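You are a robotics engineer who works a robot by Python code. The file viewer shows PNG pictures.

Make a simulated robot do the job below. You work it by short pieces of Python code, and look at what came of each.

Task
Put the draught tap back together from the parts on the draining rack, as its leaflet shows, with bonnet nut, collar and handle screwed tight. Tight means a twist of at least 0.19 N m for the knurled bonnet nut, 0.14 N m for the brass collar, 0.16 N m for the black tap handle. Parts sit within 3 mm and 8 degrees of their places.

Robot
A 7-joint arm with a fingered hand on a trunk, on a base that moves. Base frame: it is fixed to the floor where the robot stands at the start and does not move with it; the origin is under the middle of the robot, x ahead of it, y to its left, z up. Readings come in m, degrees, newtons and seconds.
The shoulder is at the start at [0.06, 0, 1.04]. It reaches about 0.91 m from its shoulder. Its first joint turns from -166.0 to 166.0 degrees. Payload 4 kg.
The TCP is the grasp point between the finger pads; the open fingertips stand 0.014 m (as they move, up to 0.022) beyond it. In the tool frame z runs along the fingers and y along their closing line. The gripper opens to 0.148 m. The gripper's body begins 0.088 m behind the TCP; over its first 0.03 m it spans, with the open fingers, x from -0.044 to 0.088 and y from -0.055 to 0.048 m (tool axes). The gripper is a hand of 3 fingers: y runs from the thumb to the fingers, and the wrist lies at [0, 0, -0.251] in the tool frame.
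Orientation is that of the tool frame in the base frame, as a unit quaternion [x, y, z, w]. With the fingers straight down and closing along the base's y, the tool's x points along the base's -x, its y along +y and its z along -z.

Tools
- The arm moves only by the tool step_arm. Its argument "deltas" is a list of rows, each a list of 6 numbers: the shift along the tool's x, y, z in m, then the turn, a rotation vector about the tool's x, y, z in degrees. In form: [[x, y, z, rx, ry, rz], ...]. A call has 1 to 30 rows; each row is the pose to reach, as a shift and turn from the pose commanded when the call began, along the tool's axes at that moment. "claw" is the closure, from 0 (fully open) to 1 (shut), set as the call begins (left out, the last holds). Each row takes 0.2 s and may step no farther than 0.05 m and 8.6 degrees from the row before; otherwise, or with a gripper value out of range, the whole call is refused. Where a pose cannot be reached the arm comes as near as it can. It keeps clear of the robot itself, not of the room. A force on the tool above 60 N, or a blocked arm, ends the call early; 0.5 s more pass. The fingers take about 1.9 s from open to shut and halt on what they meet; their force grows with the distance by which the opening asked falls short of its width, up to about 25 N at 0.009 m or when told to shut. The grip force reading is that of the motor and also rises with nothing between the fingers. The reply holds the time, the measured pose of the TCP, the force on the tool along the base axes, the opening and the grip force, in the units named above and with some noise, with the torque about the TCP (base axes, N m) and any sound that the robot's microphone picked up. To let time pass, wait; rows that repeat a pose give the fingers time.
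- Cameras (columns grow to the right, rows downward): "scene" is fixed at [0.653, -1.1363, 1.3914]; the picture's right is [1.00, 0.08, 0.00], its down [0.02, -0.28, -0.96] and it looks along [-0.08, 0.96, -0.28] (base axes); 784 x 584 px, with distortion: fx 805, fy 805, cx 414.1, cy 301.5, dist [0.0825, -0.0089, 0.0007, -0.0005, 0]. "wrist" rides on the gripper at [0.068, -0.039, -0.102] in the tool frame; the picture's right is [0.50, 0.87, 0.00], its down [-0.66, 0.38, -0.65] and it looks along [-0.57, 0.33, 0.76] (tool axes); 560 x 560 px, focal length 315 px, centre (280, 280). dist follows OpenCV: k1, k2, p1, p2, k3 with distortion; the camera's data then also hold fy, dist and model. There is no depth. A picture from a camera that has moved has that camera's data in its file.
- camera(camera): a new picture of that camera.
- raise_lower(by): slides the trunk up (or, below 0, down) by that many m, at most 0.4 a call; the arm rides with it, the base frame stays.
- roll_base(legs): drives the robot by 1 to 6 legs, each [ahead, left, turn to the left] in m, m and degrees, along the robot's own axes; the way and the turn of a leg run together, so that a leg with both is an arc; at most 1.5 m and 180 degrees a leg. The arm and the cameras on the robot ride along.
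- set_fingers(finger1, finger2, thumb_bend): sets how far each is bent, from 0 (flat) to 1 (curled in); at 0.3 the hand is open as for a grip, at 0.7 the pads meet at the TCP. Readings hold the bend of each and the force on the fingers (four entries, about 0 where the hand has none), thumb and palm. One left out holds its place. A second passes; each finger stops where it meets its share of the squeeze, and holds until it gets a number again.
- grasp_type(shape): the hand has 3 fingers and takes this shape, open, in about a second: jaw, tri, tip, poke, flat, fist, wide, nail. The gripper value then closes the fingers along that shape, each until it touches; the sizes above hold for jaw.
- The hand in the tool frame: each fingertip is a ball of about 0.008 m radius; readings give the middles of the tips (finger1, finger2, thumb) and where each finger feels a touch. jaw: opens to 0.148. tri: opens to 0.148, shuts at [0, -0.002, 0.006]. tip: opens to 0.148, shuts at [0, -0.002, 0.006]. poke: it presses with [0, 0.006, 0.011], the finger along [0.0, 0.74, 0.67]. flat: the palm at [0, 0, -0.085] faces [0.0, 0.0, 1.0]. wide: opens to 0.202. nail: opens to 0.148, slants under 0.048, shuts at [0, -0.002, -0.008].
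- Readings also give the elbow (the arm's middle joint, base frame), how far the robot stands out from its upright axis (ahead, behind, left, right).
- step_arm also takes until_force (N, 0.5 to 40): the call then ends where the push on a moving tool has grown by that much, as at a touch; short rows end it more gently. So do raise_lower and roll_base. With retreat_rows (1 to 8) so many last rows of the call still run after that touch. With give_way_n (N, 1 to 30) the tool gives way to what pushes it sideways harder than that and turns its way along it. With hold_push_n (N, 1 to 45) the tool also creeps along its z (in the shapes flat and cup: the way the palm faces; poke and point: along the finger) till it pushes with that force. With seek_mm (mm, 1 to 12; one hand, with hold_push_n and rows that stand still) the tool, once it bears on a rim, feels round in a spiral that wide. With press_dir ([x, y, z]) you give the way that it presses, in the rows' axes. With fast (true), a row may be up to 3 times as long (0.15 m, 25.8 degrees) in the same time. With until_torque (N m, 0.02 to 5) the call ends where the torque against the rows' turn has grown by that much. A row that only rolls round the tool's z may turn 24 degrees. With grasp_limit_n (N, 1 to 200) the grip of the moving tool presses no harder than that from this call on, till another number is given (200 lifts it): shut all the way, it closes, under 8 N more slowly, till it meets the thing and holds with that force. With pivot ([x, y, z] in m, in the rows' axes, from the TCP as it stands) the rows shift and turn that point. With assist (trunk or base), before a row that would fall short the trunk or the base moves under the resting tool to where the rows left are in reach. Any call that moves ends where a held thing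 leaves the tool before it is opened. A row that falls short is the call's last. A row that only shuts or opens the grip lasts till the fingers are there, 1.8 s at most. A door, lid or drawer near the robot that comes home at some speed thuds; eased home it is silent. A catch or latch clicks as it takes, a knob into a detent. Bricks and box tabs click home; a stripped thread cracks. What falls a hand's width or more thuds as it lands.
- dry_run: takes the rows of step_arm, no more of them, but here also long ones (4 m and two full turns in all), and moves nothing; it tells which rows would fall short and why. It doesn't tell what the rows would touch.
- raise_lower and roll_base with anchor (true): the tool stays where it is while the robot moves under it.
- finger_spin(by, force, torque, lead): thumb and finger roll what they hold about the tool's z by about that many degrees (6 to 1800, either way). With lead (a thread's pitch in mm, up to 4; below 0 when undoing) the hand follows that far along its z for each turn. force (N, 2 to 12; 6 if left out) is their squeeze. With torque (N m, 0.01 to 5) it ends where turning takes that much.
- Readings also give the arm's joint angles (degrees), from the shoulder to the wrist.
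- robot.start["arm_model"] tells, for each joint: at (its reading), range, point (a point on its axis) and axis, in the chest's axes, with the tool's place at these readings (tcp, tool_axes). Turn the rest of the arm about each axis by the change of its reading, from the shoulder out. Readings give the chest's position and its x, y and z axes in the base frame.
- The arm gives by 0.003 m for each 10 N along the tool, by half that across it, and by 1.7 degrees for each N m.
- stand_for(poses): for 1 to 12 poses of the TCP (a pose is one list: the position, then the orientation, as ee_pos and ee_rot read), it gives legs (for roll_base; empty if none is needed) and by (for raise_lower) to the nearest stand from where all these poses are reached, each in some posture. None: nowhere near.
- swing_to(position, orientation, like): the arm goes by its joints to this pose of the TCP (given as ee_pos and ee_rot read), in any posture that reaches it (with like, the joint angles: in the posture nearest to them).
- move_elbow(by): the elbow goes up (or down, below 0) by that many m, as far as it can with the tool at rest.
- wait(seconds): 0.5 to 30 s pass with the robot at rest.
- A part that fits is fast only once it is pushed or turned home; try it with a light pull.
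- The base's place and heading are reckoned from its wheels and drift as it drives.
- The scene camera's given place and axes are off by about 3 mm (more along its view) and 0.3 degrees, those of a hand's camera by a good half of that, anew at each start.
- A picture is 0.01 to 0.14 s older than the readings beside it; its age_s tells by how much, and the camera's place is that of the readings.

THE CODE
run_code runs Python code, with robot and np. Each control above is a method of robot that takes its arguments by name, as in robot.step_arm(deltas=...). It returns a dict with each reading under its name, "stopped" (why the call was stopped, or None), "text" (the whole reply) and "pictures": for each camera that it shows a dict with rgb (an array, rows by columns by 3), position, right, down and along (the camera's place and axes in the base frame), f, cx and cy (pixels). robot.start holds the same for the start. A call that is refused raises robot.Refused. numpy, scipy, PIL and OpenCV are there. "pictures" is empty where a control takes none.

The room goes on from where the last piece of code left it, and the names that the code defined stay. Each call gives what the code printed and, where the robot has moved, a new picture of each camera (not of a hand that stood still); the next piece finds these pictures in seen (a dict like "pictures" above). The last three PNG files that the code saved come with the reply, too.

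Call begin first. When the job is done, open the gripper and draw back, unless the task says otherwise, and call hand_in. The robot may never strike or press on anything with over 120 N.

Request:
begin()

```text
The code runs in /workdir/runs/start0.
time_s: 0.0
ee_pos: [0.2555, -0.1969, 1.1743]
ee_rot: [-0.001, 1.0, 0.0, 0.0]
contact_force: [-0.8, -0.3, 0.0]
ft_torque: [0.0, -0.02, 0.03]
gripper_width: 0.1481
finger_force: 0.0
shape: jaw
bend: [0.3, 0.3, 0.3]
finger forces: [0.0, 0.1, 0.0, 0.1, 0.0, 0.0]
fingertips: [[0.0705, 0.0407, 0.0061], [-0.0716, 0.041, 0.0058], [0.0, -0.0819, 0.0059]]
joint angles: [42.1, -13.5, -2.4, 101.1, -0.6, 92.3, -134.4]
elbow: [0.0257, 0.0296, 1.3744]
trunk travel left (down, up): [-0.475, 0.115]
robot x, y, heading: [0.0009, -0.0006, 0.0]
stands out: [0.339, 0.285, 0.324, 0.289]
chest position: [0.0005, -0.0001, 1.0393]
chest axes: [[1.0, 0.0, 0.0], [0.0, 1.0, 0.0], [0.0, 0.0, 1.0]]
at 0 s; pictures: scene, wrist
```

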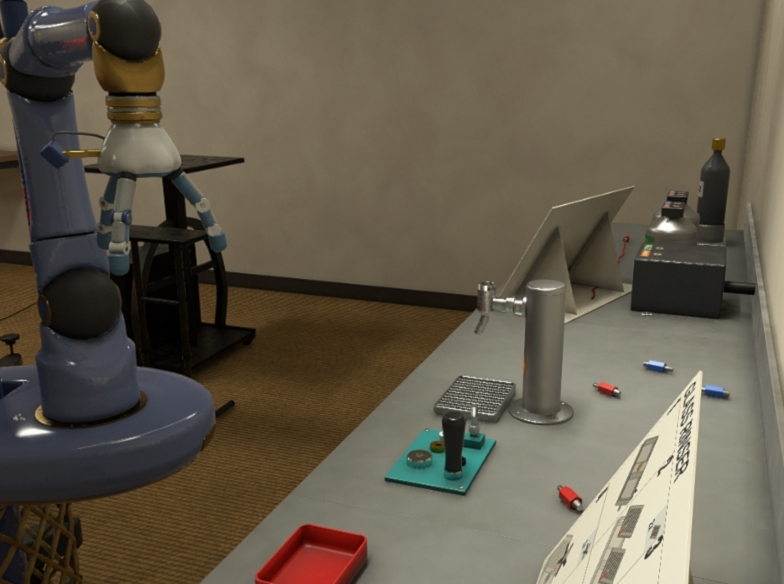

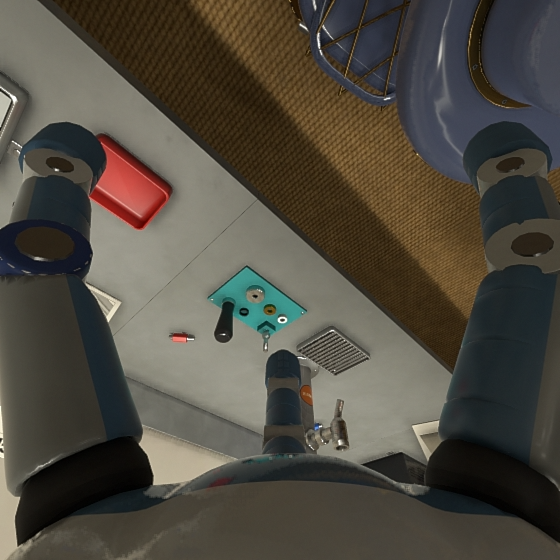

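```python
import cv2, numpy as np
from PIL import Image
s=robot.start
for k,v in s.items():
    if k not in('pictures','text'): print(k,v)
for k,p in s['pictures'].items():
    print(k,{a:b for a,b in p.items() if a!='rgb'})
im=s['pictures']['scene']['rgb']
Image.fromarray(im[260:520,360:640]).resize((1120,1040),Image.LANCZOS).save('a.png')
```

```text
stopped None
time_s 0.0
ee_pos [0.2555, -0.1969, 1.1743]
ee_rot [-0.001, 1.0, 0.0, 0.0]
contact_force [-0.8, -0.3, 0.0]
ft_torque [0.0, -0.02, 0.03]
gripper_width 0.1481
finger_force 0.0
shape jaw
bend [0.3, 0.3, 0.3]
finger forces [0.0, 0.1, 0.0, 0.1, 0.0, 0.0]
fingertips [[0.0705, 0.0407, 0.0061], [-0.0716, 0.041, 0.0058], [0.0, -0.0819, 0.0059]]
joint angles [42.1, -13.5, -2.4, 101.1, -0.6, 92.3, -134.4]
elbow [0.0257, 0.0296, 1.3744]
trunk travel left (down, up) [-0.475, 0.115]
robot x, y, heading [0.0009, -0.0006, 0.0]
stands out [0.339, 0.285, 0.324, 0.289]
chest position [0.0005, -0.0001, 1.0393]
chest axes [[1.0, 0.0, 0.0], [0.0, 1.0, 0.0], [0.0, 0.0, 1.0]]
arm_model {'at': [42.08, -13.47, -2.41, 101.13, -0.56, 92.33, -134.44], 'range': [[-164.0, 164.0], [-84.0, 118.0], [-147.0, 147.0], [2.0, 147.0], [-164.0, 164.0], [-115.0, 115.0], [-172.0, 172.0]], 'point': [[0.06, 0.0, -0.1617], [0.06, 0.0, 0.0002], [0.0426, 0.0157, 0.0984], [0.0271, 0.0276, 0.336], [0.0997, -0.044, 0.3767], [0.2565, -0.1979, 0.3856], [0.2565, -0.1979, 0.3156]], 'axis': [[0.0, 0.0, -1.0], [0.6701, 0.7422, 0.0], [-0.1729, 0.1561, 0.9725], [0.6999, 0.7142, 0.0098], [0.7133, -0.6996, 0.0406], [0.7002, 0.7139, 0.0], [0.0, 0.0001, -1.0]], 'slides': [False, False, False, False, False, False, False], 'tcp': [0.2565, -0.1979, 0.135], 'tool_axes': [[-1.0, 0.0001, 0.0], [0.0001, 1.0, 0.0001], [0.0, 0.0001, -1.0]]}
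scene {'position': array([ 0.653 , -1.1363,  1.3914]), 'right': array([0.9965, 0.0834, 0.    ]), 'down': array([ 0.0236, -0.282 , -0.9591]), 'along': array([-0.08  ,  0.9558, -0.2829]), 'f': 805.0, 'cx': 414.1, 'cy': 301.5, 'fy': 805.0, 'dist': array([ 0.0825, -0.0089,  0.0007, -0.0005,  0.    ]), 'model': 'radial', 'age_s': 0.069}
wrist {'position': array([ 0.1895, -0.2363,  1.2771]), 'right': array([-0.4996,  0.8663, -0.    ]), 'down': array([0.6564, 0.3787, 0.6524]), 'along': array([ 0.5652,  0.326 , -0.7578]), 'f': 315.2, 'cx': 280.0, 'cy': 280.0, 'age_s': 0.029}
at 0 s; pictures: a.png
```

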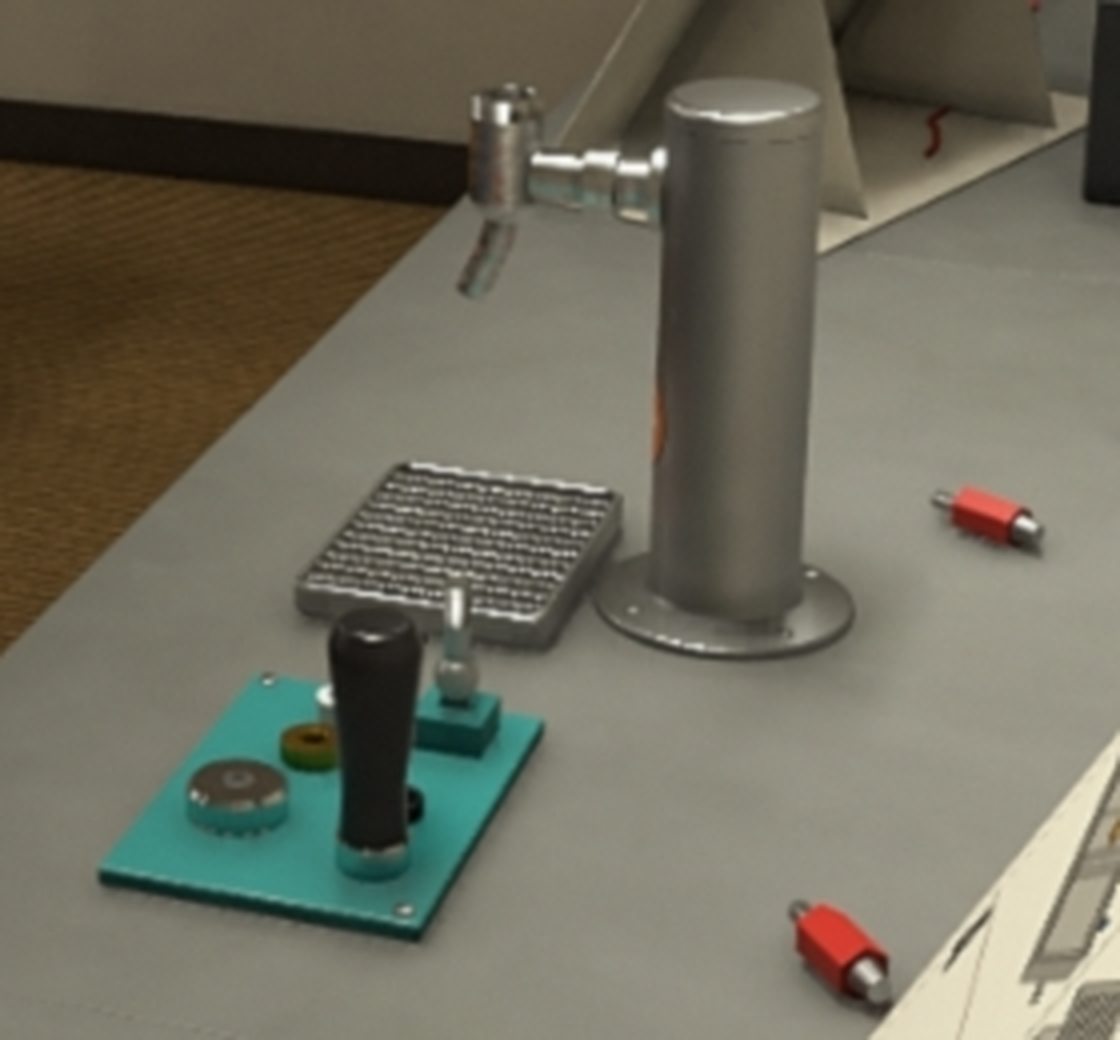

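```python
from scipy.spatial.transform import Rotation as Rot
import time
np.set_printoptions(precision=4,suppress=True,linewidth=150)
def ray(p,u,v):
    x=(u-p['cx'])/p['f']; y=(v-p['cy'])/p.get('fy',p['f'])
    if 'dist' in p:
        K=np.array([[p['f'],0,p['cx']],[0,p.get('fy',p['f']),p['cy']],[0,0,1.]])
        x,y=cv2.undistortPoints(np.array([[[u,v]]],float),K,np.array(p['dist'],float))[0,0]
    d=np.array(p['along'])+x*np.array(p['right'])+y*np.array(p['down'])
    return np.array(p['position'],float),d/np.linalg.norm(d)
def proj(p,X):
    X=np.atleast_2d(X)-p['position']
    c=np.stack([X@p['right'],X@p['down'],X@p['along']],1)
    K=np.array([[p['f'],0,p['cx']],[0,p.get('fy',p['f']),p['cy']],[0,0,1.]])
    return cv2.projectPoints(c,np.zeros(3),np.zeros(3),K,np.array(p.get('dist',np.zeros(5)),float))[0][:,0].squeeze()
def tri(*obs):
    A=np.zeros((3,3));b=np.zeros(3);rs=[]
    for p,u,v in obs:
        o,d=ray(p,u,v);M=np.eye(3)-np.outer(d,d);A+=M;b+=M@o;rs.append((o,M))
    X=np.linalg.solve(A,b)
    return X,[round(float(np.linalg.norm(M@(X-o))),4) for o,M in rs]
def onz(p,u,v,z):
    o,d=ray(p,u,v);return o+d*(z-o[2])/d[2]
S0=s['pictures']['scene'];W0=s['pictures']['wrist']
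print('nut',tri((S0,419,455),(W0,255,294)))
print('handle',tri((S0,453,415),(W0,223,337)))
print('collar',tri((S0,438,444),(W0,270,310)))
print('tap',tri((S0,486,284),(W0,342,446)))
print('corner',tri((S0,386,479),(W0,247,266)))
print('corner',tri((S0,464,491),(W0,208,298)))
print('tray',tri((S0,306,526),(W0,173,192)))
```

```text
nut (array([ 0.5702, -0.0715,  0.8415]), [0.0014, 0.0014])
handle (array([ 0.6205, -0.1038,  0.9218]), [0.0007, 0.0007])
collar (array([ 0.5961, -0.0249,  0.8379]), [0.0003, 0.0003])
tap (array([0.664 , 0.1701, 1.0368]), [0.0015, 0.0015])
corner (array([ 0.5275, -0.1109,  0.8241]), [0.0006, 0.0006])
corner (array([ 0.6381, -0.1424,  0.8271]), [0.0007, 0.0007])
tray (array([ 0.4458, -0.2699,  0.8426]), [0.0013, 0.0013])
at 0 s; pictures: none, as the robot has not moved
```

```python
for uv in [(566,322),(632,291),(500,298),(545,412),(480,305),(210,580),(756,380)]:
    print(uv,onz(S0,*uv,0.82))
Image.fromarray(im[160:350,460:700]).resize((960,760),Image.LANCZOS).save('a.png')
last=dict(s)
def upd(r):
    global last
    if 'ee_pos' in r: last=r
    return r
def pose():
    return np.array(last['ee_pos'],float),Rot.from_quat(last['ee_rot'])
def brief(r):
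    ks=['time_s','ee_pos','ee_rot','contact_force','ft_torque','gripper_width','finger_force','joint angles','stopped']
    print({k:r.get(k) for k in ks})
print(robot.wait(seconds=0.5)['text'])
```

```text
(566, 322) [0.8541 0.6572 0.82  ]
(632, 291) [1.0501 0.9386 0.82  ]
(500, 298) [0.7066 0.8439 0.82  ]
(545, 412) [0.7699 0.1482 0.82  ]
(480, 305) [0.6563 0.7774 0.82  ]
(210, 580) [ 0.3524 -0.35    0.82  ]
(756, 380) [1.1703 0.3322 0.82  ]
time_s: 0.5
ee_pos: [0.2555, -0.1969, 1.1744]
ee_rot: [-0.001, 1.0, 0.0, 0.0]
contact_force: [-0.2, -0.1, -0.2]
mean force: [-0.13, -0.33, 0.17]
ft_torque: [0.0, 0.03, -0.05]
gripper_width: 0.1481
finger_force: 0.0
shape: jaw
bend: [0.3, 0.3, 0.3]
finger forces: [0.1, 0.1, 0.0, 0.0, 0.0, 0.0]
fingertips: [[0.0705, 0.0407, 0.0061], [-0.0716, 0.041, 0.0058], [0.0, -0.0819, 0.0059]]
joint angles: [42.1, -13.5, -2.4, 101.1, -0.6, 92.3, -134.4]
elbow: [0.0257, 0.0296, 1.3744]
trunk travel left (down, up): [-0.475, 0.115]
robot x, y, heading: [0.0009, -0.0006, 0.0]
stands out: [0.339, 0.285, 0.324, 0.289]
chest position: [0.0005, -0.0001, 1.0393]
chest axes: [[1.0, 0.0, 0.0], [0.0, 1.0, 0.0], [0.0, 0.0, 1.0]]
at 1 s; pictures: scene, wrist, a.png
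```

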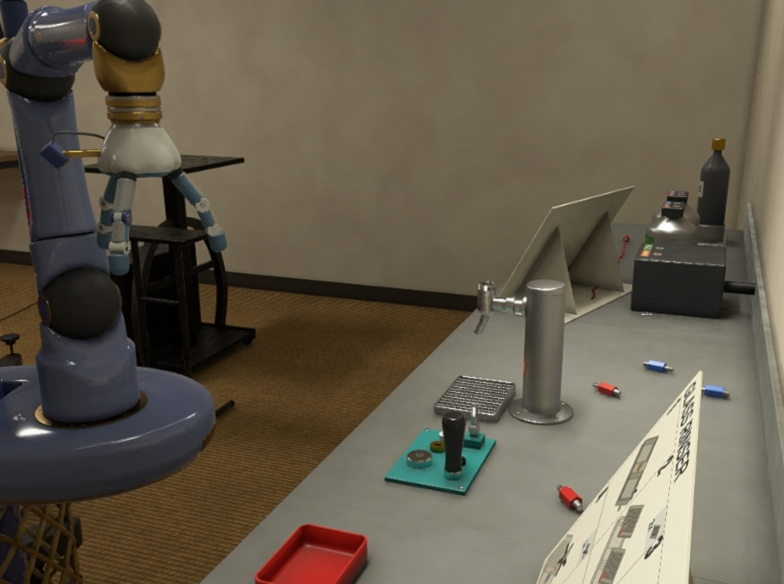

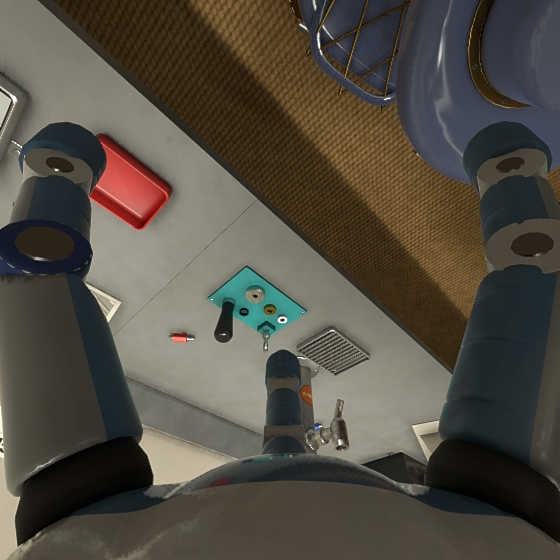

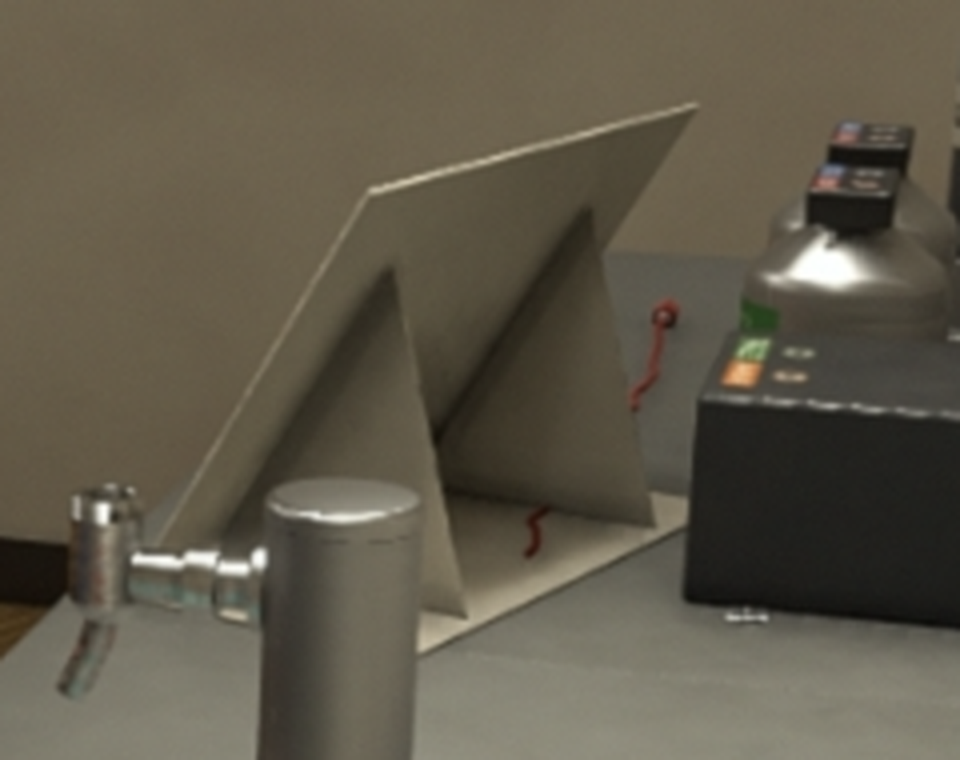

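```python
p0,R0=pose()
CAMP=R0.inv().apply(W0['position']-np.array(s['ee_pos']))
CAMR=R0.inv().as_matrix()@np.stack([W0['right'],W0['down'],W0['along']],1)
print(CAMP,CAMR)
def look_pose(cpos,target,v=230):
    # camera at cpos, target at pixel (280,v), picture upside-down (right horizontal)
    cpos=np.array(cpos,float);d=np.array(target,float)-cpos;d/=np.linalg.norm(d)
    r=np.cross([0,0,1.],d);r/=np.linalg.norm(r)
    dn=np.cross(d,r)
    a=np.arctan((280-v)/315.2)
    al=np.cos(a)*d+np.sin(a)*dn; dn2=np.cross(al,r)
    Rc=np.stack([r,dn2,al],1)
    R=Rot.from_matrix(Rc@CAMR.T)
    return cpos-R.apply(CAMP),R
def rows_to(P,R=None,step=0.04,astep=7.0,p=None,Rc=None):
    if p is None: p,Rc=cmd
    if R is None: R=Rc
    dp=Rc.inv().apply(np.array(P,float)-p);rv=np.degrees((Rc.inv()*R).as_rotvec())
    n=int(max(1,np.ceil(np.linalg.norm(dp)/step),np.ceil(np.linalg.norm(rv)/astep)))
    return [list(map(float,np.r_[dp,rv]*(i+1)/n)) for i in range(n)]
def goto(P,R=None,step=0.04,astep=7.0,**kw):
    global cmd
    cmd=pose()
    if R is None: R=cmd[1]
    rows=rows_to(P,R,step,astep)
    while len(rows)>30:
        r=upd(robot.step_arm(deltas=rows[:30],**kw))
        if r['stopped']: print('STOP',r['stopped']);return r
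        cmd=pose();rows=rows_to(P,R,step,astep)
    r=upd(robot.step_arm(deltas=rows,**kw))
    if r['stopped']: print('STOP',r['stopped'])
    return r
def cam(c='wrist'):
    return robot.camera(camera=c)['pictures'][c]
def save(p,name,box=None,sc=2,rot=False):
    a=p['rgb']
    if box: a=a[box[1]:box[3],box[0]:box[2]]
    I=Image.fromarray(np.ascontiguousarray(a));I=I.resize((int(I.width*sc),int(I.height*sc)),Image.BICUBIC)
    if rot: I=I.rotate(180)
    I.save(name)
P,R=look_pose([0.22,0.05,1.35],[0.35,0.9,0.6])
print(P,R.as_quat(),R.as_matrix())
cmd=pose()
print(robot.dry_run(deltas=rows_to(P,R))['text'])
```

```text
[ 0.0661 -0.0393 -0.1028] [[ 0.4979 -0.6572 -0.5659]
 [ 0.8673  0.3774  0.3249]
 [ 0.     -0.6524  0.7578]]
[0.2346 0.1528 1.2745] [-0.4291  0.8908  0.1233  0.0845] [[-0.6174 -0.7854  0.0447]
 [-0.7437  0.6013  0.2922]
 [-0.2563  0.1472 -0.9553]]
every row is in reach
fingertips at the last pose, as now bent (base frame): [[0.16, 0.126, 1.257], [0.248, 0.231, 1.293], [0.301, 0.104, 1.257]]
at 1 s; pictures: scene, wrist
```

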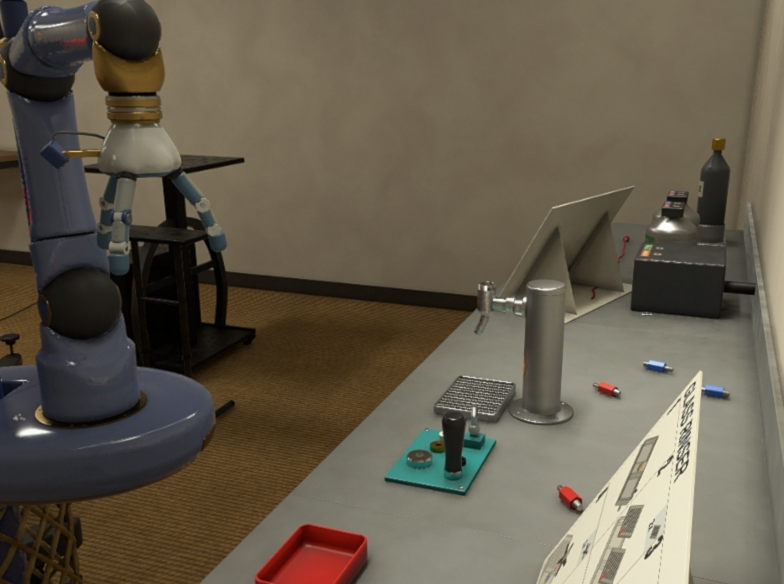

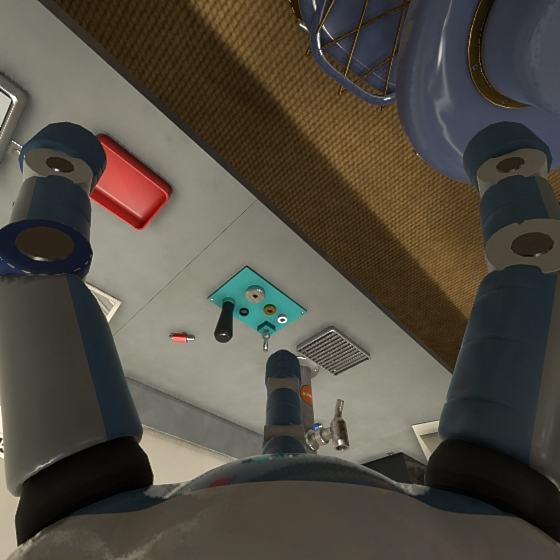

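```python
P,R=look_pose([0.30,0.0,1.33],[0.45,0.8,0.7])
r=goto(P,R);brief(r)
w=cam();save(w,'a.png',sc=1.6,rot=True)
print(R.inv().apply(w['position']-np.array(r['ee_pos'])))
```

```text
{'time_s': 2.9, 'ee_pos': [0.32, 0.1065, 1.2616], 'ee_rot': [-0.412, 0.893, 0.146, 0.102], 'contact_force': [0.6, 0.4, 0.9], 'ft_torque': [0.0, 0.0, 0.02], 'gripper_width': 0.1481, 'finger_force': 0.0, 'joint angles': [21.8, -16.9, 17.5, 90.1, 26.2, 102.7, -137.8], 'stopped': None}
[ 0.0675 -0.0395 -0.1025]
at 3 s; pictures: scene, wrist, a.png
```

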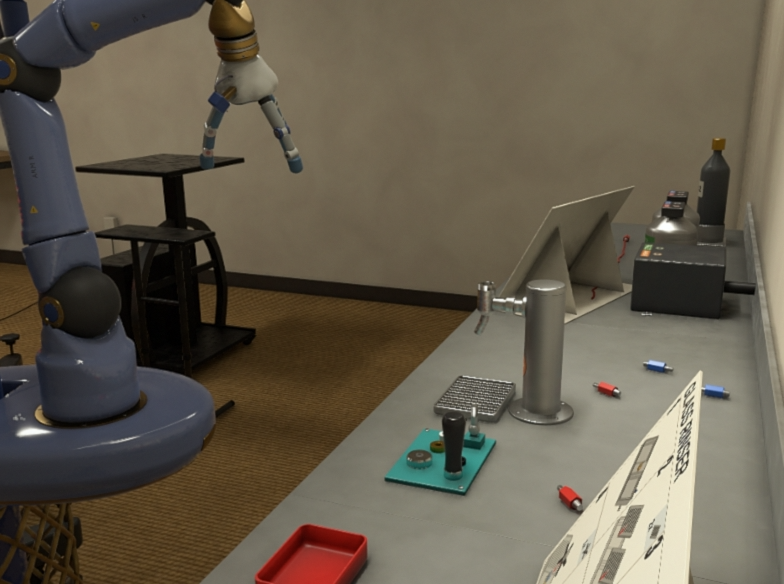

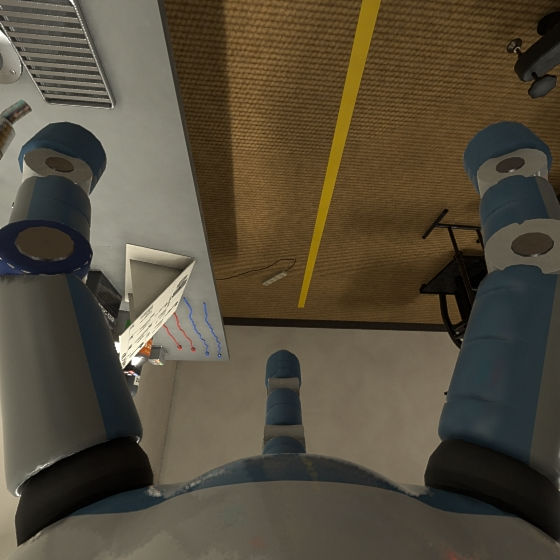

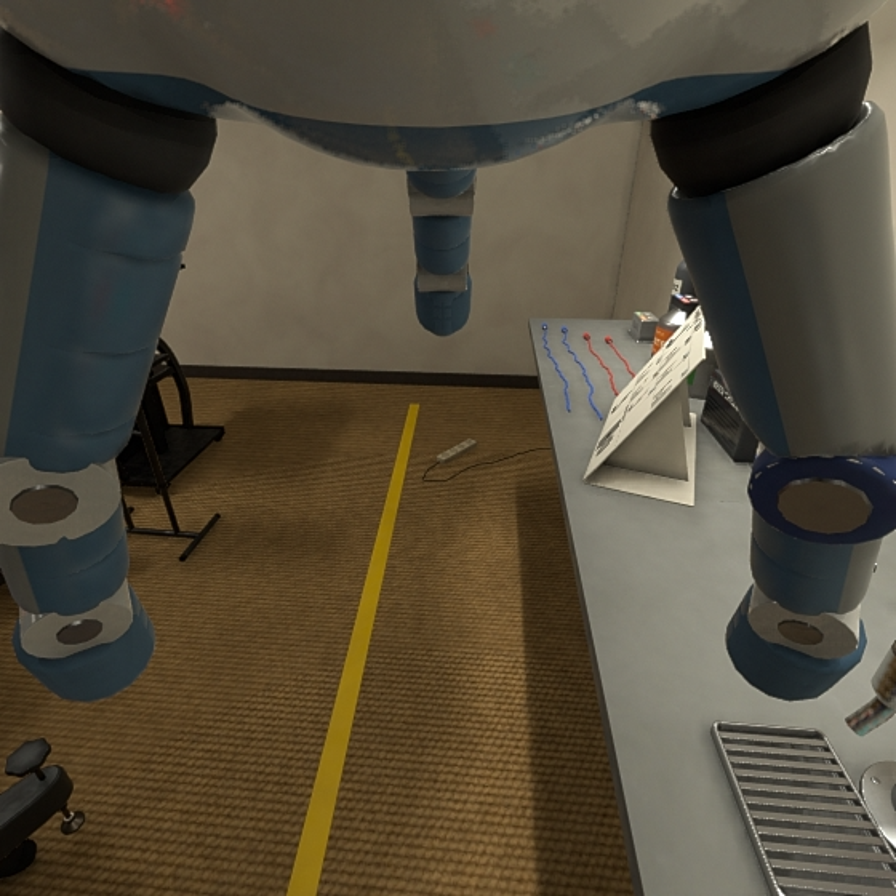

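```python
print(onz(w,520,75,0.0),onz(w,520,75,0.2), onz(w,160,0,0.82),onz(w,228,358,0.82))
print(tri((w,120,366),(S0,553,207)),tri((w,120,340),(S0,634,186)),tri((w,126,244),(S0,566,322)),onz(w,195,258,0.82))
r=upd(robot.roll_base(legs=[[0.19,0.8,0]]));brief(r);print(r['robot x, y, heading'])
P,R=look_pose([0.55,0.98,1.18],[0.86,0.83,0.94])
print(P,R.as_matrix())
cmd=pose();print(robot.dry_run(deltas=rows_to(P,R))['text'])
```

```text
[-0.5209  0.8787  0.    ] [-0.3974  0.7464  0.2   ] [0.4847 0.1516 0.82  ] [0.9649 1.8495 0.82  ]
(array([0.8181, 0.6853, 1.1142]), [0.0325, 0.0325]) (array([1.0084, 0.8873, 1.0549]), [0.0486, 0.0486]) (array([0.8496, 0.6291, 0.8267]), [0.0026, 0.0026]) [0.6937 0.7371 0.82  ]
{'time_s': 8.0, 'ee_pos': [0.5155, 0.8887, 1.2619], 'ee_rot': [-0.411, 0.894, 0.147, 0.102], 'contact_force': [0.6, -0.3, 0.3], 'ft_torque': [-0.03, 0.0, 0.0], 'gripper_width': 0.1481, 'finger_force': 0.0, 'joint angles': [21.8, -17.0, 17.4, 90.2, 26.3, 102.6, -137.9], 'stopped': None}
[0.1931, 0.7828, -0.3]
[0.6508 0.9325 1.1162] [[-0.4995  0.789   0.3577]
 [ 0.7948  0.5816 -0.1731]
 [-0.3446  0.1979 -0.9177]]
every row is in reach
fingertips at the last pose, as now bent (base frame): [[0.649, 1.012, 1.094], [0.72, 0.899, 1.143], [0.588, 0.884, 1.094]]
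at 8 s; pictures: scene, wrist
```

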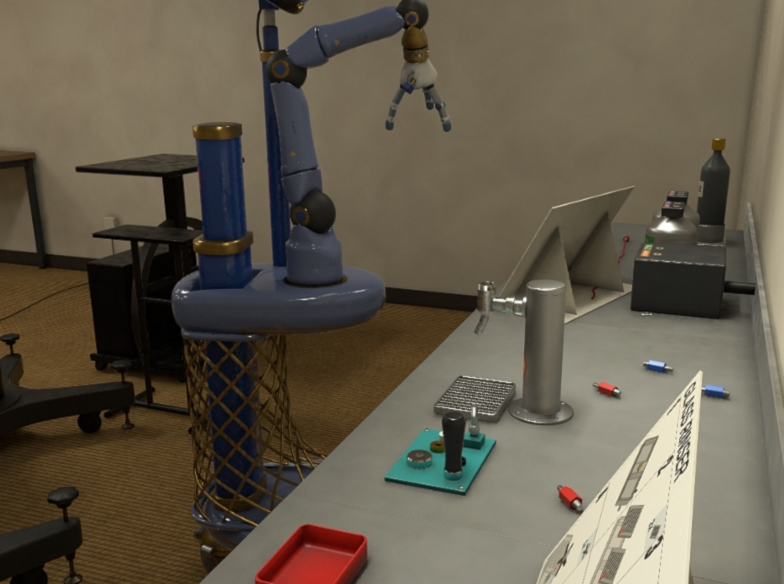

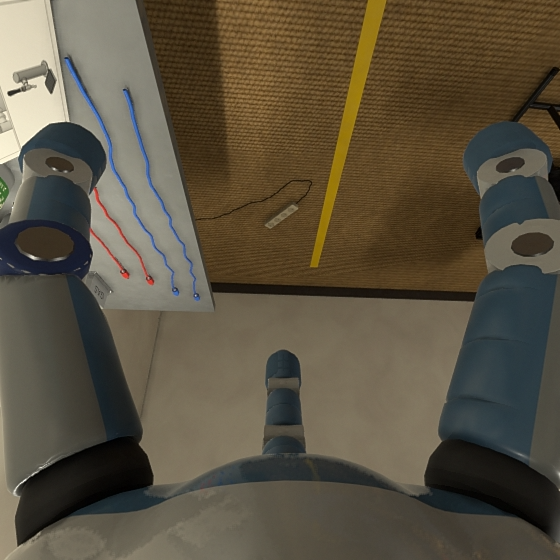

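```python
r=goto(P,R);brief(r)
w=cam();save(w,'a.png',sc=2,rot=True)
```

```text
{'time_s': 11.7, 'ee_pos': [0.6506, 0.9327, 1.1165], 'ee_rot': [0.456, 0.867, 0.007, 0.202], 'contact_force': [0.4, 1.2, 0.5], 'ft_torque': [0.02, 0.04, 0.01], 'gripper_width': 0.1481, 'finger_force': 0.0, 'joint angles': [66.0, -18.1, 82.8, 101.6, 1.8, 63.6, -16.0], 'stopped': None}
at 12 s; pictures: scene, wrist, a.png
```

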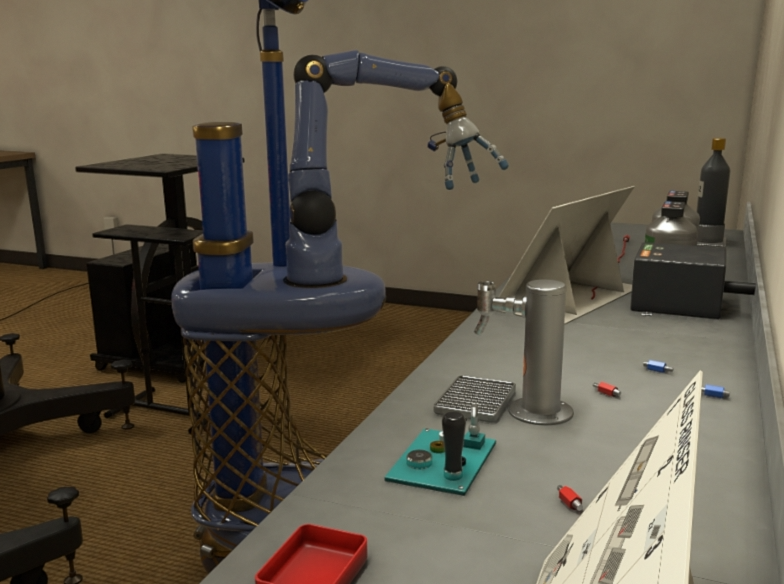

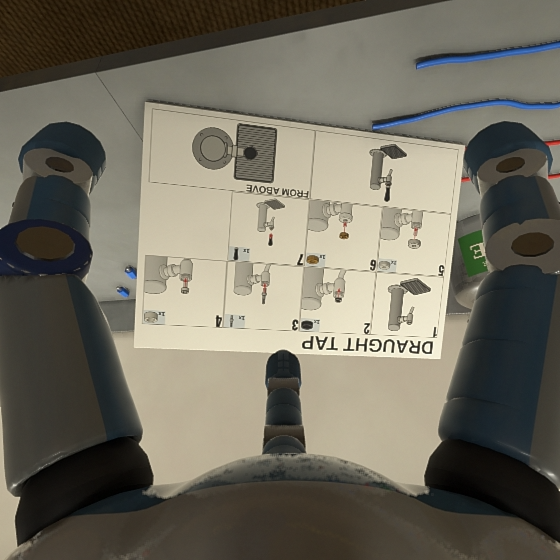

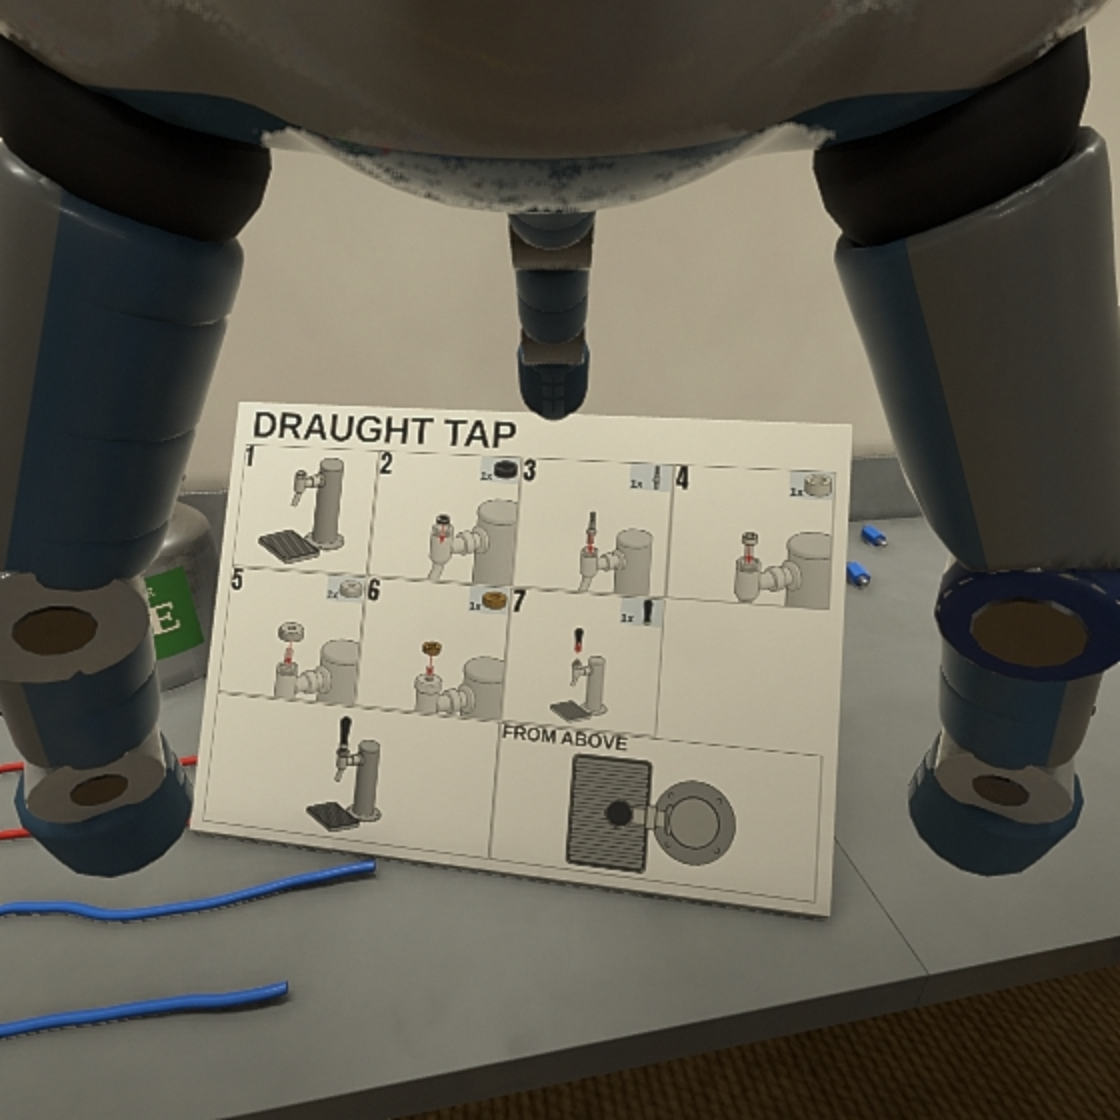

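```python
A=onz(w,145,102,0.823);B=onz(w,464,145,0.823)
C,e1=tri((w,134,347),(S0,553,207));D,e2=tri((w,440,358),(S0,634,186))
print(A,B,C,e1,D,e2)
n=np.cross(B-A,(C+D)/2-(A+B)/2);n/=np.linalg.norm(n)
if n[2]<0:n=-n
print(n)
def LP(u,v): # u left->right as read, v top->bottom
    return (D*(1-u)+C*u)*(1-v)+(B*(1-u)+A*u)*v
tips=np.array(last['fingertips'])
for u,v in [(0.5,0.3),(0.35,0.3),(0.7,0.25)]:
    T=LP(u,v);P,R=look_pose(T+0.19*n,T,v=240)
    print(P,[(P+R.apply(t)-A)@n for t in tips])
```

```text
[0.7027 0.7275 0.823 ] [0.9382 1.0758 0.823 ] [0.8123 0.6604 1.0869] [0.0013, 0.0013] [1.0436 0.9915 1.0863] [0.0003, 0.0003]
[-0.7413  0.5013  0.4464]
[0.8532 0.8788 1.0417] [np.float64(0.07932899800066835), np.float64(0.011487250827041884), np.float64(0.07943889924762264)]
[0.8881 0.9292 1.0417] [np.float64(0.07873135000317037), np.float64(0.010889602829543899), np.float64(0.07884125125012464)]
[0.8121 0.8079 1.055 ] [np.float64(0.08018278085423704), np.float64(0.012341033680610566), np.float64(0.08029268210119132)]
at 12 s; pictures: none, as the robot has not moved
```

```python
def avg(c='wrist',k=4):
    ps=[cam(c) for _ in range(k)]
    p=dict(ps[-1]);p['rgb']=np.mean([q['rgb'].astype(float) for q in ps],0).round().astype(np.uint8)
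    p['position']=np.mean([q['position'] for q in ps],0)
    for kk in('right','down','along'): p[kk]=np.mean([q[kk] for q in ps],0)
    return p
T=LP(0.6,0.25);P,R=look_pose(T+0.225*n,T,v=230)
print([(P+R.apply(t)-A)@n for t in tips])
r=goto(P,R,step=0.025);brief(r)
w=avg();L1=w
save(w,'a.png',box=(90,150,470,320),sc=4,rot=True)
T=LP(0.35,0.5);P,R=look_pose(T+0.225*n,T,v=230)
r=goto(P,R,step=0.025);brief(r)
w=avg();L2=w
save(w,'b.png',box=(90,150,470,320),sc=4,rot=True)
```

```text
[np.float64(0.11387403145649305), np.float64(0.04926861535078446), np.float64(0.1139897641936958)]
{'time_s': 13.8, 'ee_pos': [0.8107, 0.8584, 1.0741], 'ee_rot': [0.512, 0.815, -0.008, 0.273], 'contact_force': [-0.4, -0.4, 0.3], 'ft_torque': [0.03, 0.0, 0.04], 'gripper_width': 0.1481, 'finger_force': 0.1, 'joint angles': [116.5, -35.0, 111.5, 86.4, 15.4, 53.4, -25.7], 'stopped': None}
{'time_s': 15.5, 'ee_pos': [0.8406, 0.9588, 1.0077], 'ee_rot': [0.509, 0.816, -0.014, 0.275], 'contact_force': [-0.8, -0.2, -0.9], 'ft_torque': [-0.04, 0.03, -0.04], 'gripper_width': 0.1481, 'finger_force': 0.1, 'joint angles': [118.0, -49.5, 117.0, 74.7, 21.3, 56.0, -16.5], 'stopped': None}
at 15 s; pictures: scene, wrist, a.png, b.png
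```

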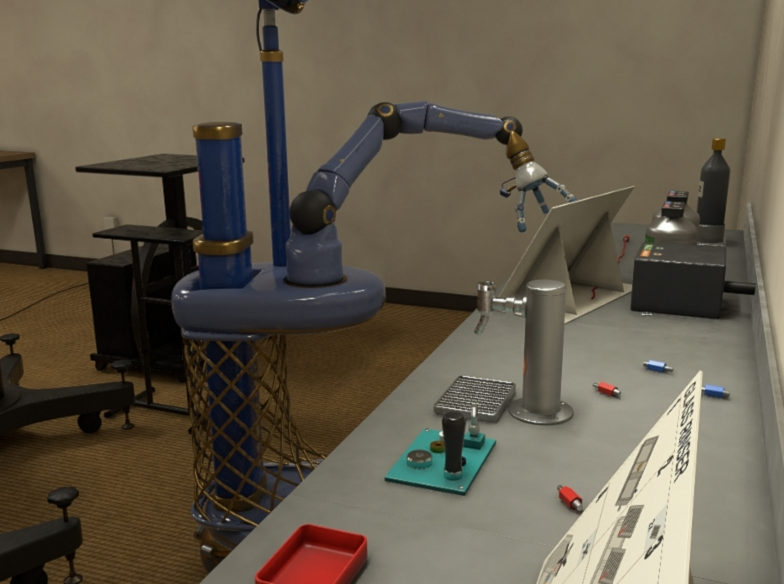

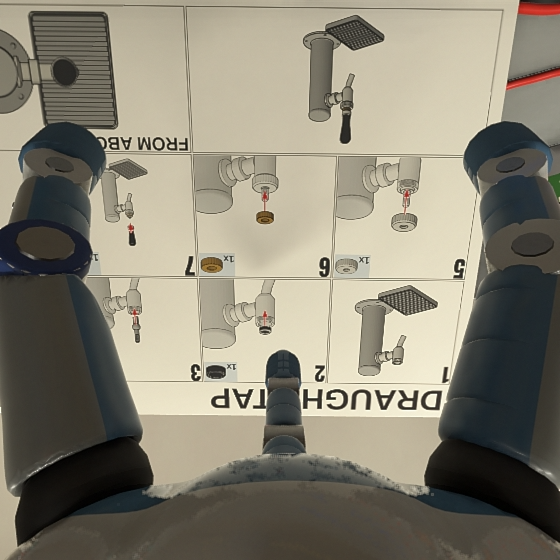

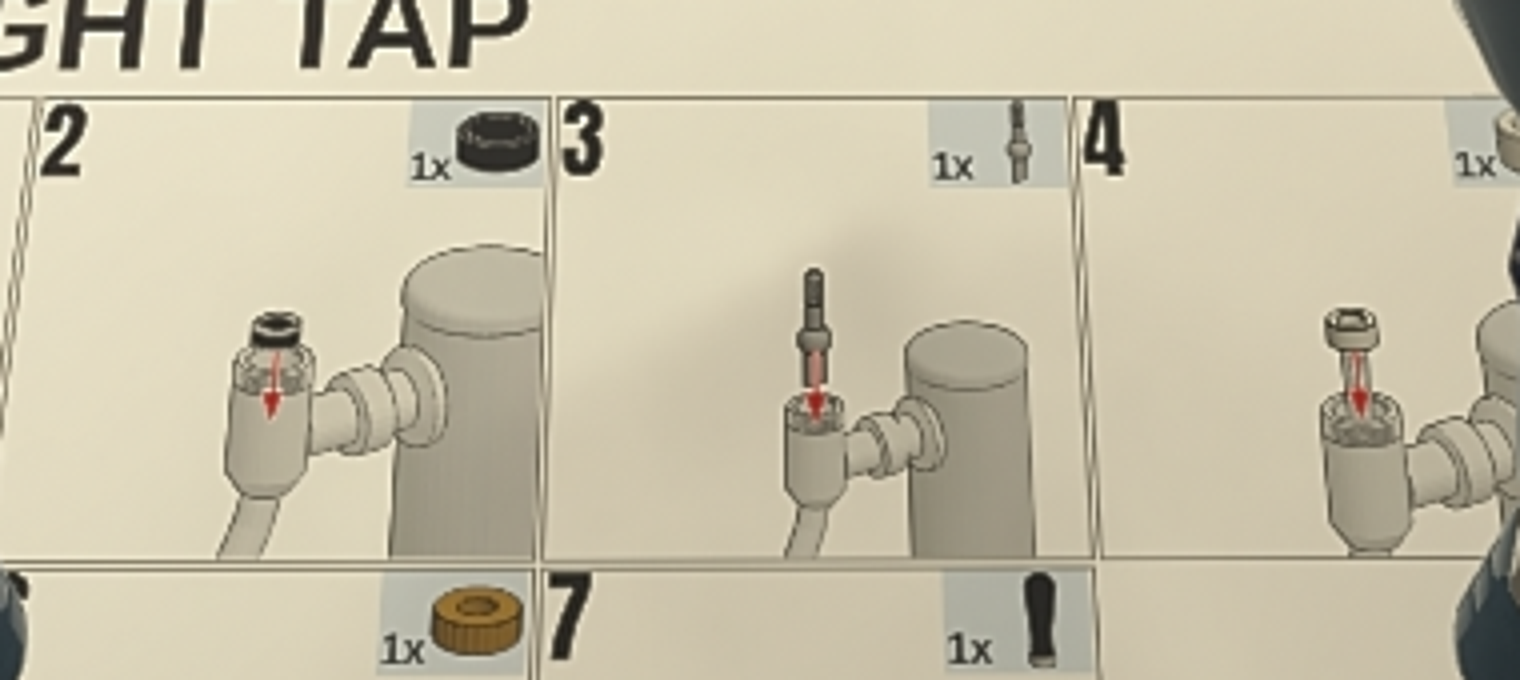

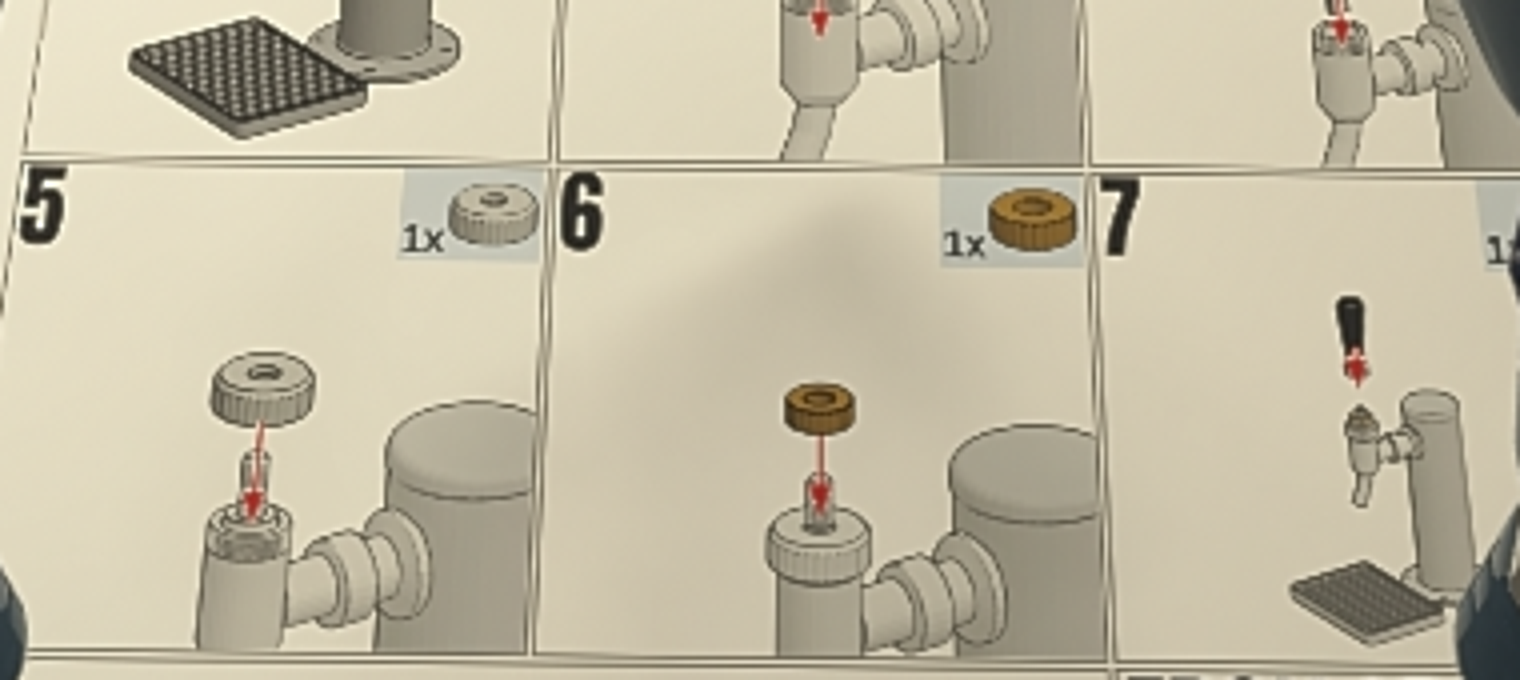

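```python
T=LP(0.75,0.25);P,R=look_pose(T+0.215*n,T,v=215)
print([(P+R.apply(t)-A)@n for t in tips])
r=goto(P,R,step=0.025);brief(r)
w=avg(k=6);L3=w
save(w,'a.png',box=(130,150,390,290),sc=6,rot=True)
save(L2,'b.png',box=(280,0,400,160),sc=6,rot=True)
P,R=look_pose([0.52,0.9,1.28],[0.86,0.83,0.94])
r=goto(P,R);brief(r)
```

```text
[np.float64(0.10340653458083278), np.float64(0.043708423991918065), np.float64(0.10353069749304207)]
{'time_s': 17.5, 'ee_pos': [0.7862, 0.8026, 1.0734], 'ee_rot': [0.504, 0.812, -0.005, 0.296], 'contact_force': [-0.1, -0.3, -0.3], 'ft_torque': [0.03, 0.01, 0.0], 'gripper_width': 0.1481, 'finger_force': 0.1, 'joint angles': [111.0, -28.9, 104.9, 98.4, 11.9, 44.1, -29.4], 'stopped': None}
{'time_s': 19.1, 'ee_pos': [0.6188, 0.8815, 1.2014], 'ee_rot': [0.353, 0.928, 0.017, 0.12], 'contact_force': [0.2, -0.8, -0.3], 'ft_torque': [0.03, -0.02, -0.01], 'gripper_width': 0.1481, 'finger_force': 0.0, 'joint angles': [55.7, -13.9, 61.1, 89.9, 7.8, 83.6, -42.2], 'stopped': None}
at 19 s; pictures: scene, wrist, a.png, b.png
```

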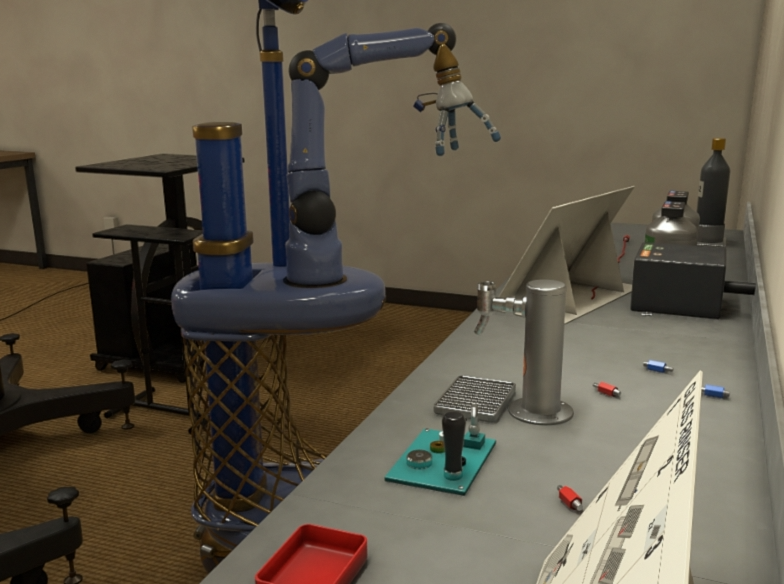

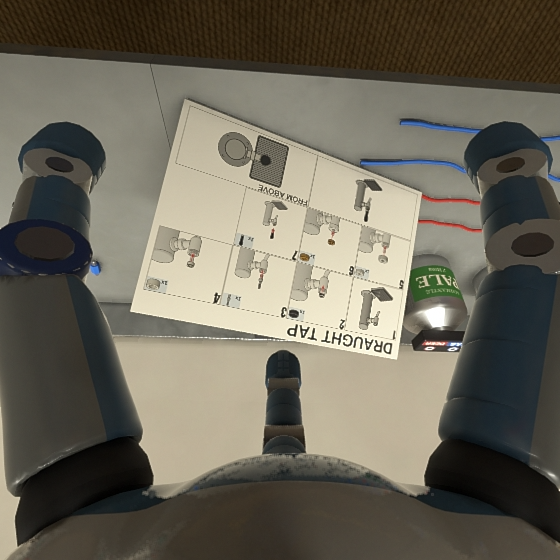

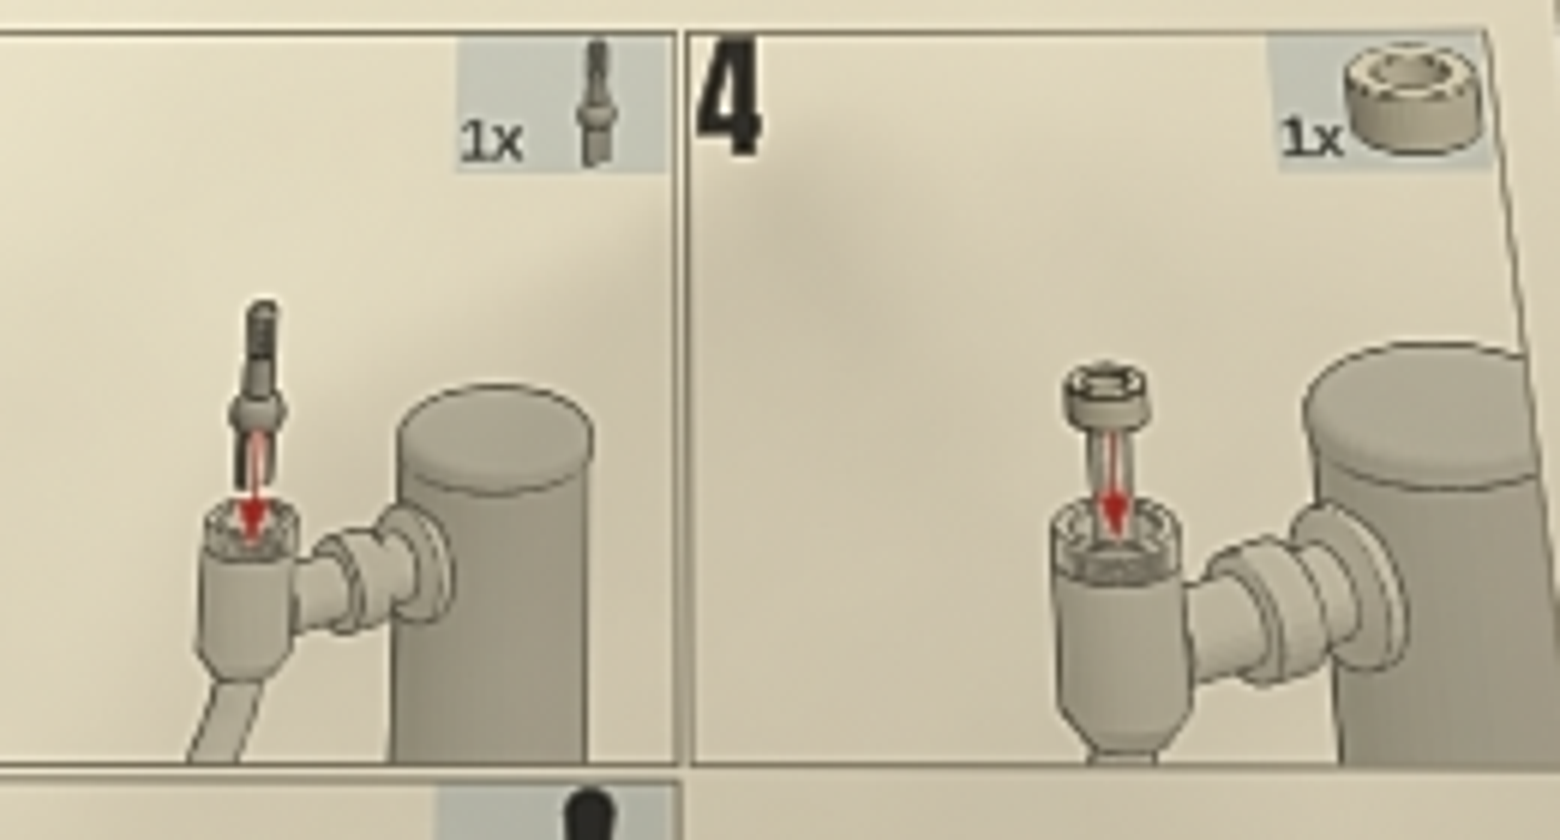

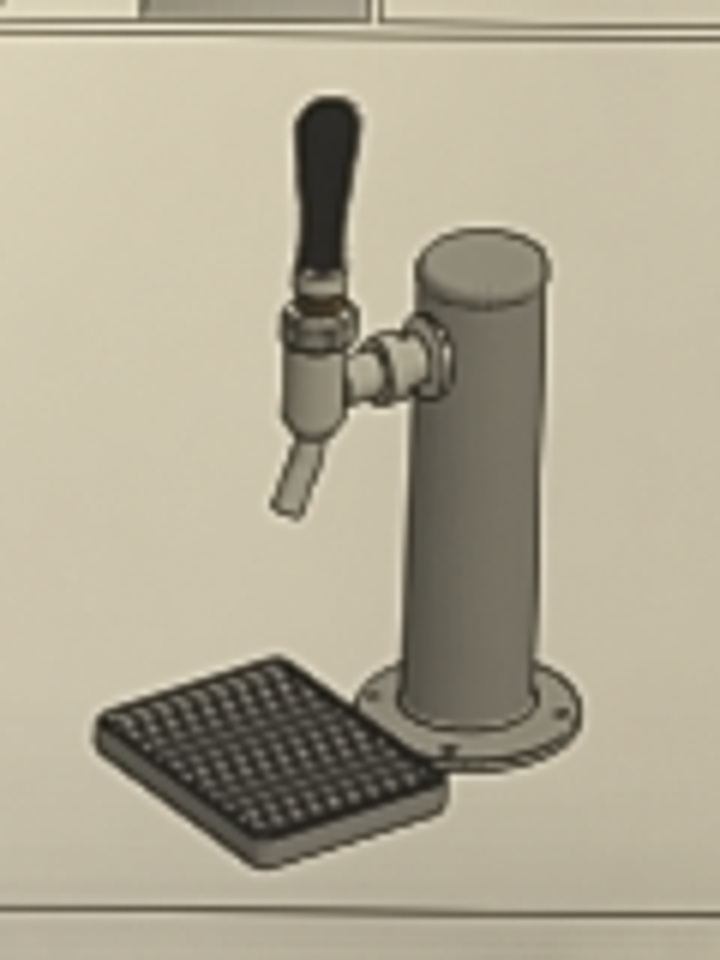

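```python
def Rdown(yaw): # yaw 0 = start orientation
    return Rot.from_euler('z',yaw,degrees=True)*Rot.from_quat([0,1,0,0])
r=goto([0.56,0.78,1.2],Rdown(0));brief(r)
r=upd(robot.raise_lower(by=0.08));print(r['stands out'],r['trunk travel left (down, up)'])
r=upd(robot.roll_base(legs=[[-0.14,-0.56,0],[0,0,-15]]));brief(r);print(r['robot x, y, heading'],r['stands out'],r['chest position'])
```

```text
{'time_s': 21.0, 'ee_pos': [0.5591, 0.7809, 1.1979], 'ee_rot': [0.001, 1.0, 0.003, 0.001], 'contact_force': [0.0, -0.1, 0.2], 'ft_torque': [0.01, -0.03, 0.03], 'gripper_width': 0.1481, 'finger_force': 0.0, 'joint angles': [45.9, -11.3, 36.8, 92.4, 7.1, 96.6, -98.9], 'stopped': None}
[0.447, 0.328, 0.325, 0.324] [-0.555, 0.035]
{'time_s': 27.4, 'ee_pos': [0.4038, 0.1359, 1.278], 'ee_rot': [0.137, 0.991, 0.002, 0.0], 'contact_force': [-0.2, 0.3, 0.4], 'ft_torque': [-0.01, 0.02, 0.03], 'gripper_width': 0.1481, 'finger_force': 0.1, 'joint angles': [48.2, -11.6, 38.5, 92.3, 7.5, 96.8, -99.3], 'stopped': None}
[0.0511, 0.2345, -15.7] [0.447, 0.303, 0.324, 0.312] [0.0535, 0.2359, 1.12]
at 27 s; pictures: scene, wrist
```

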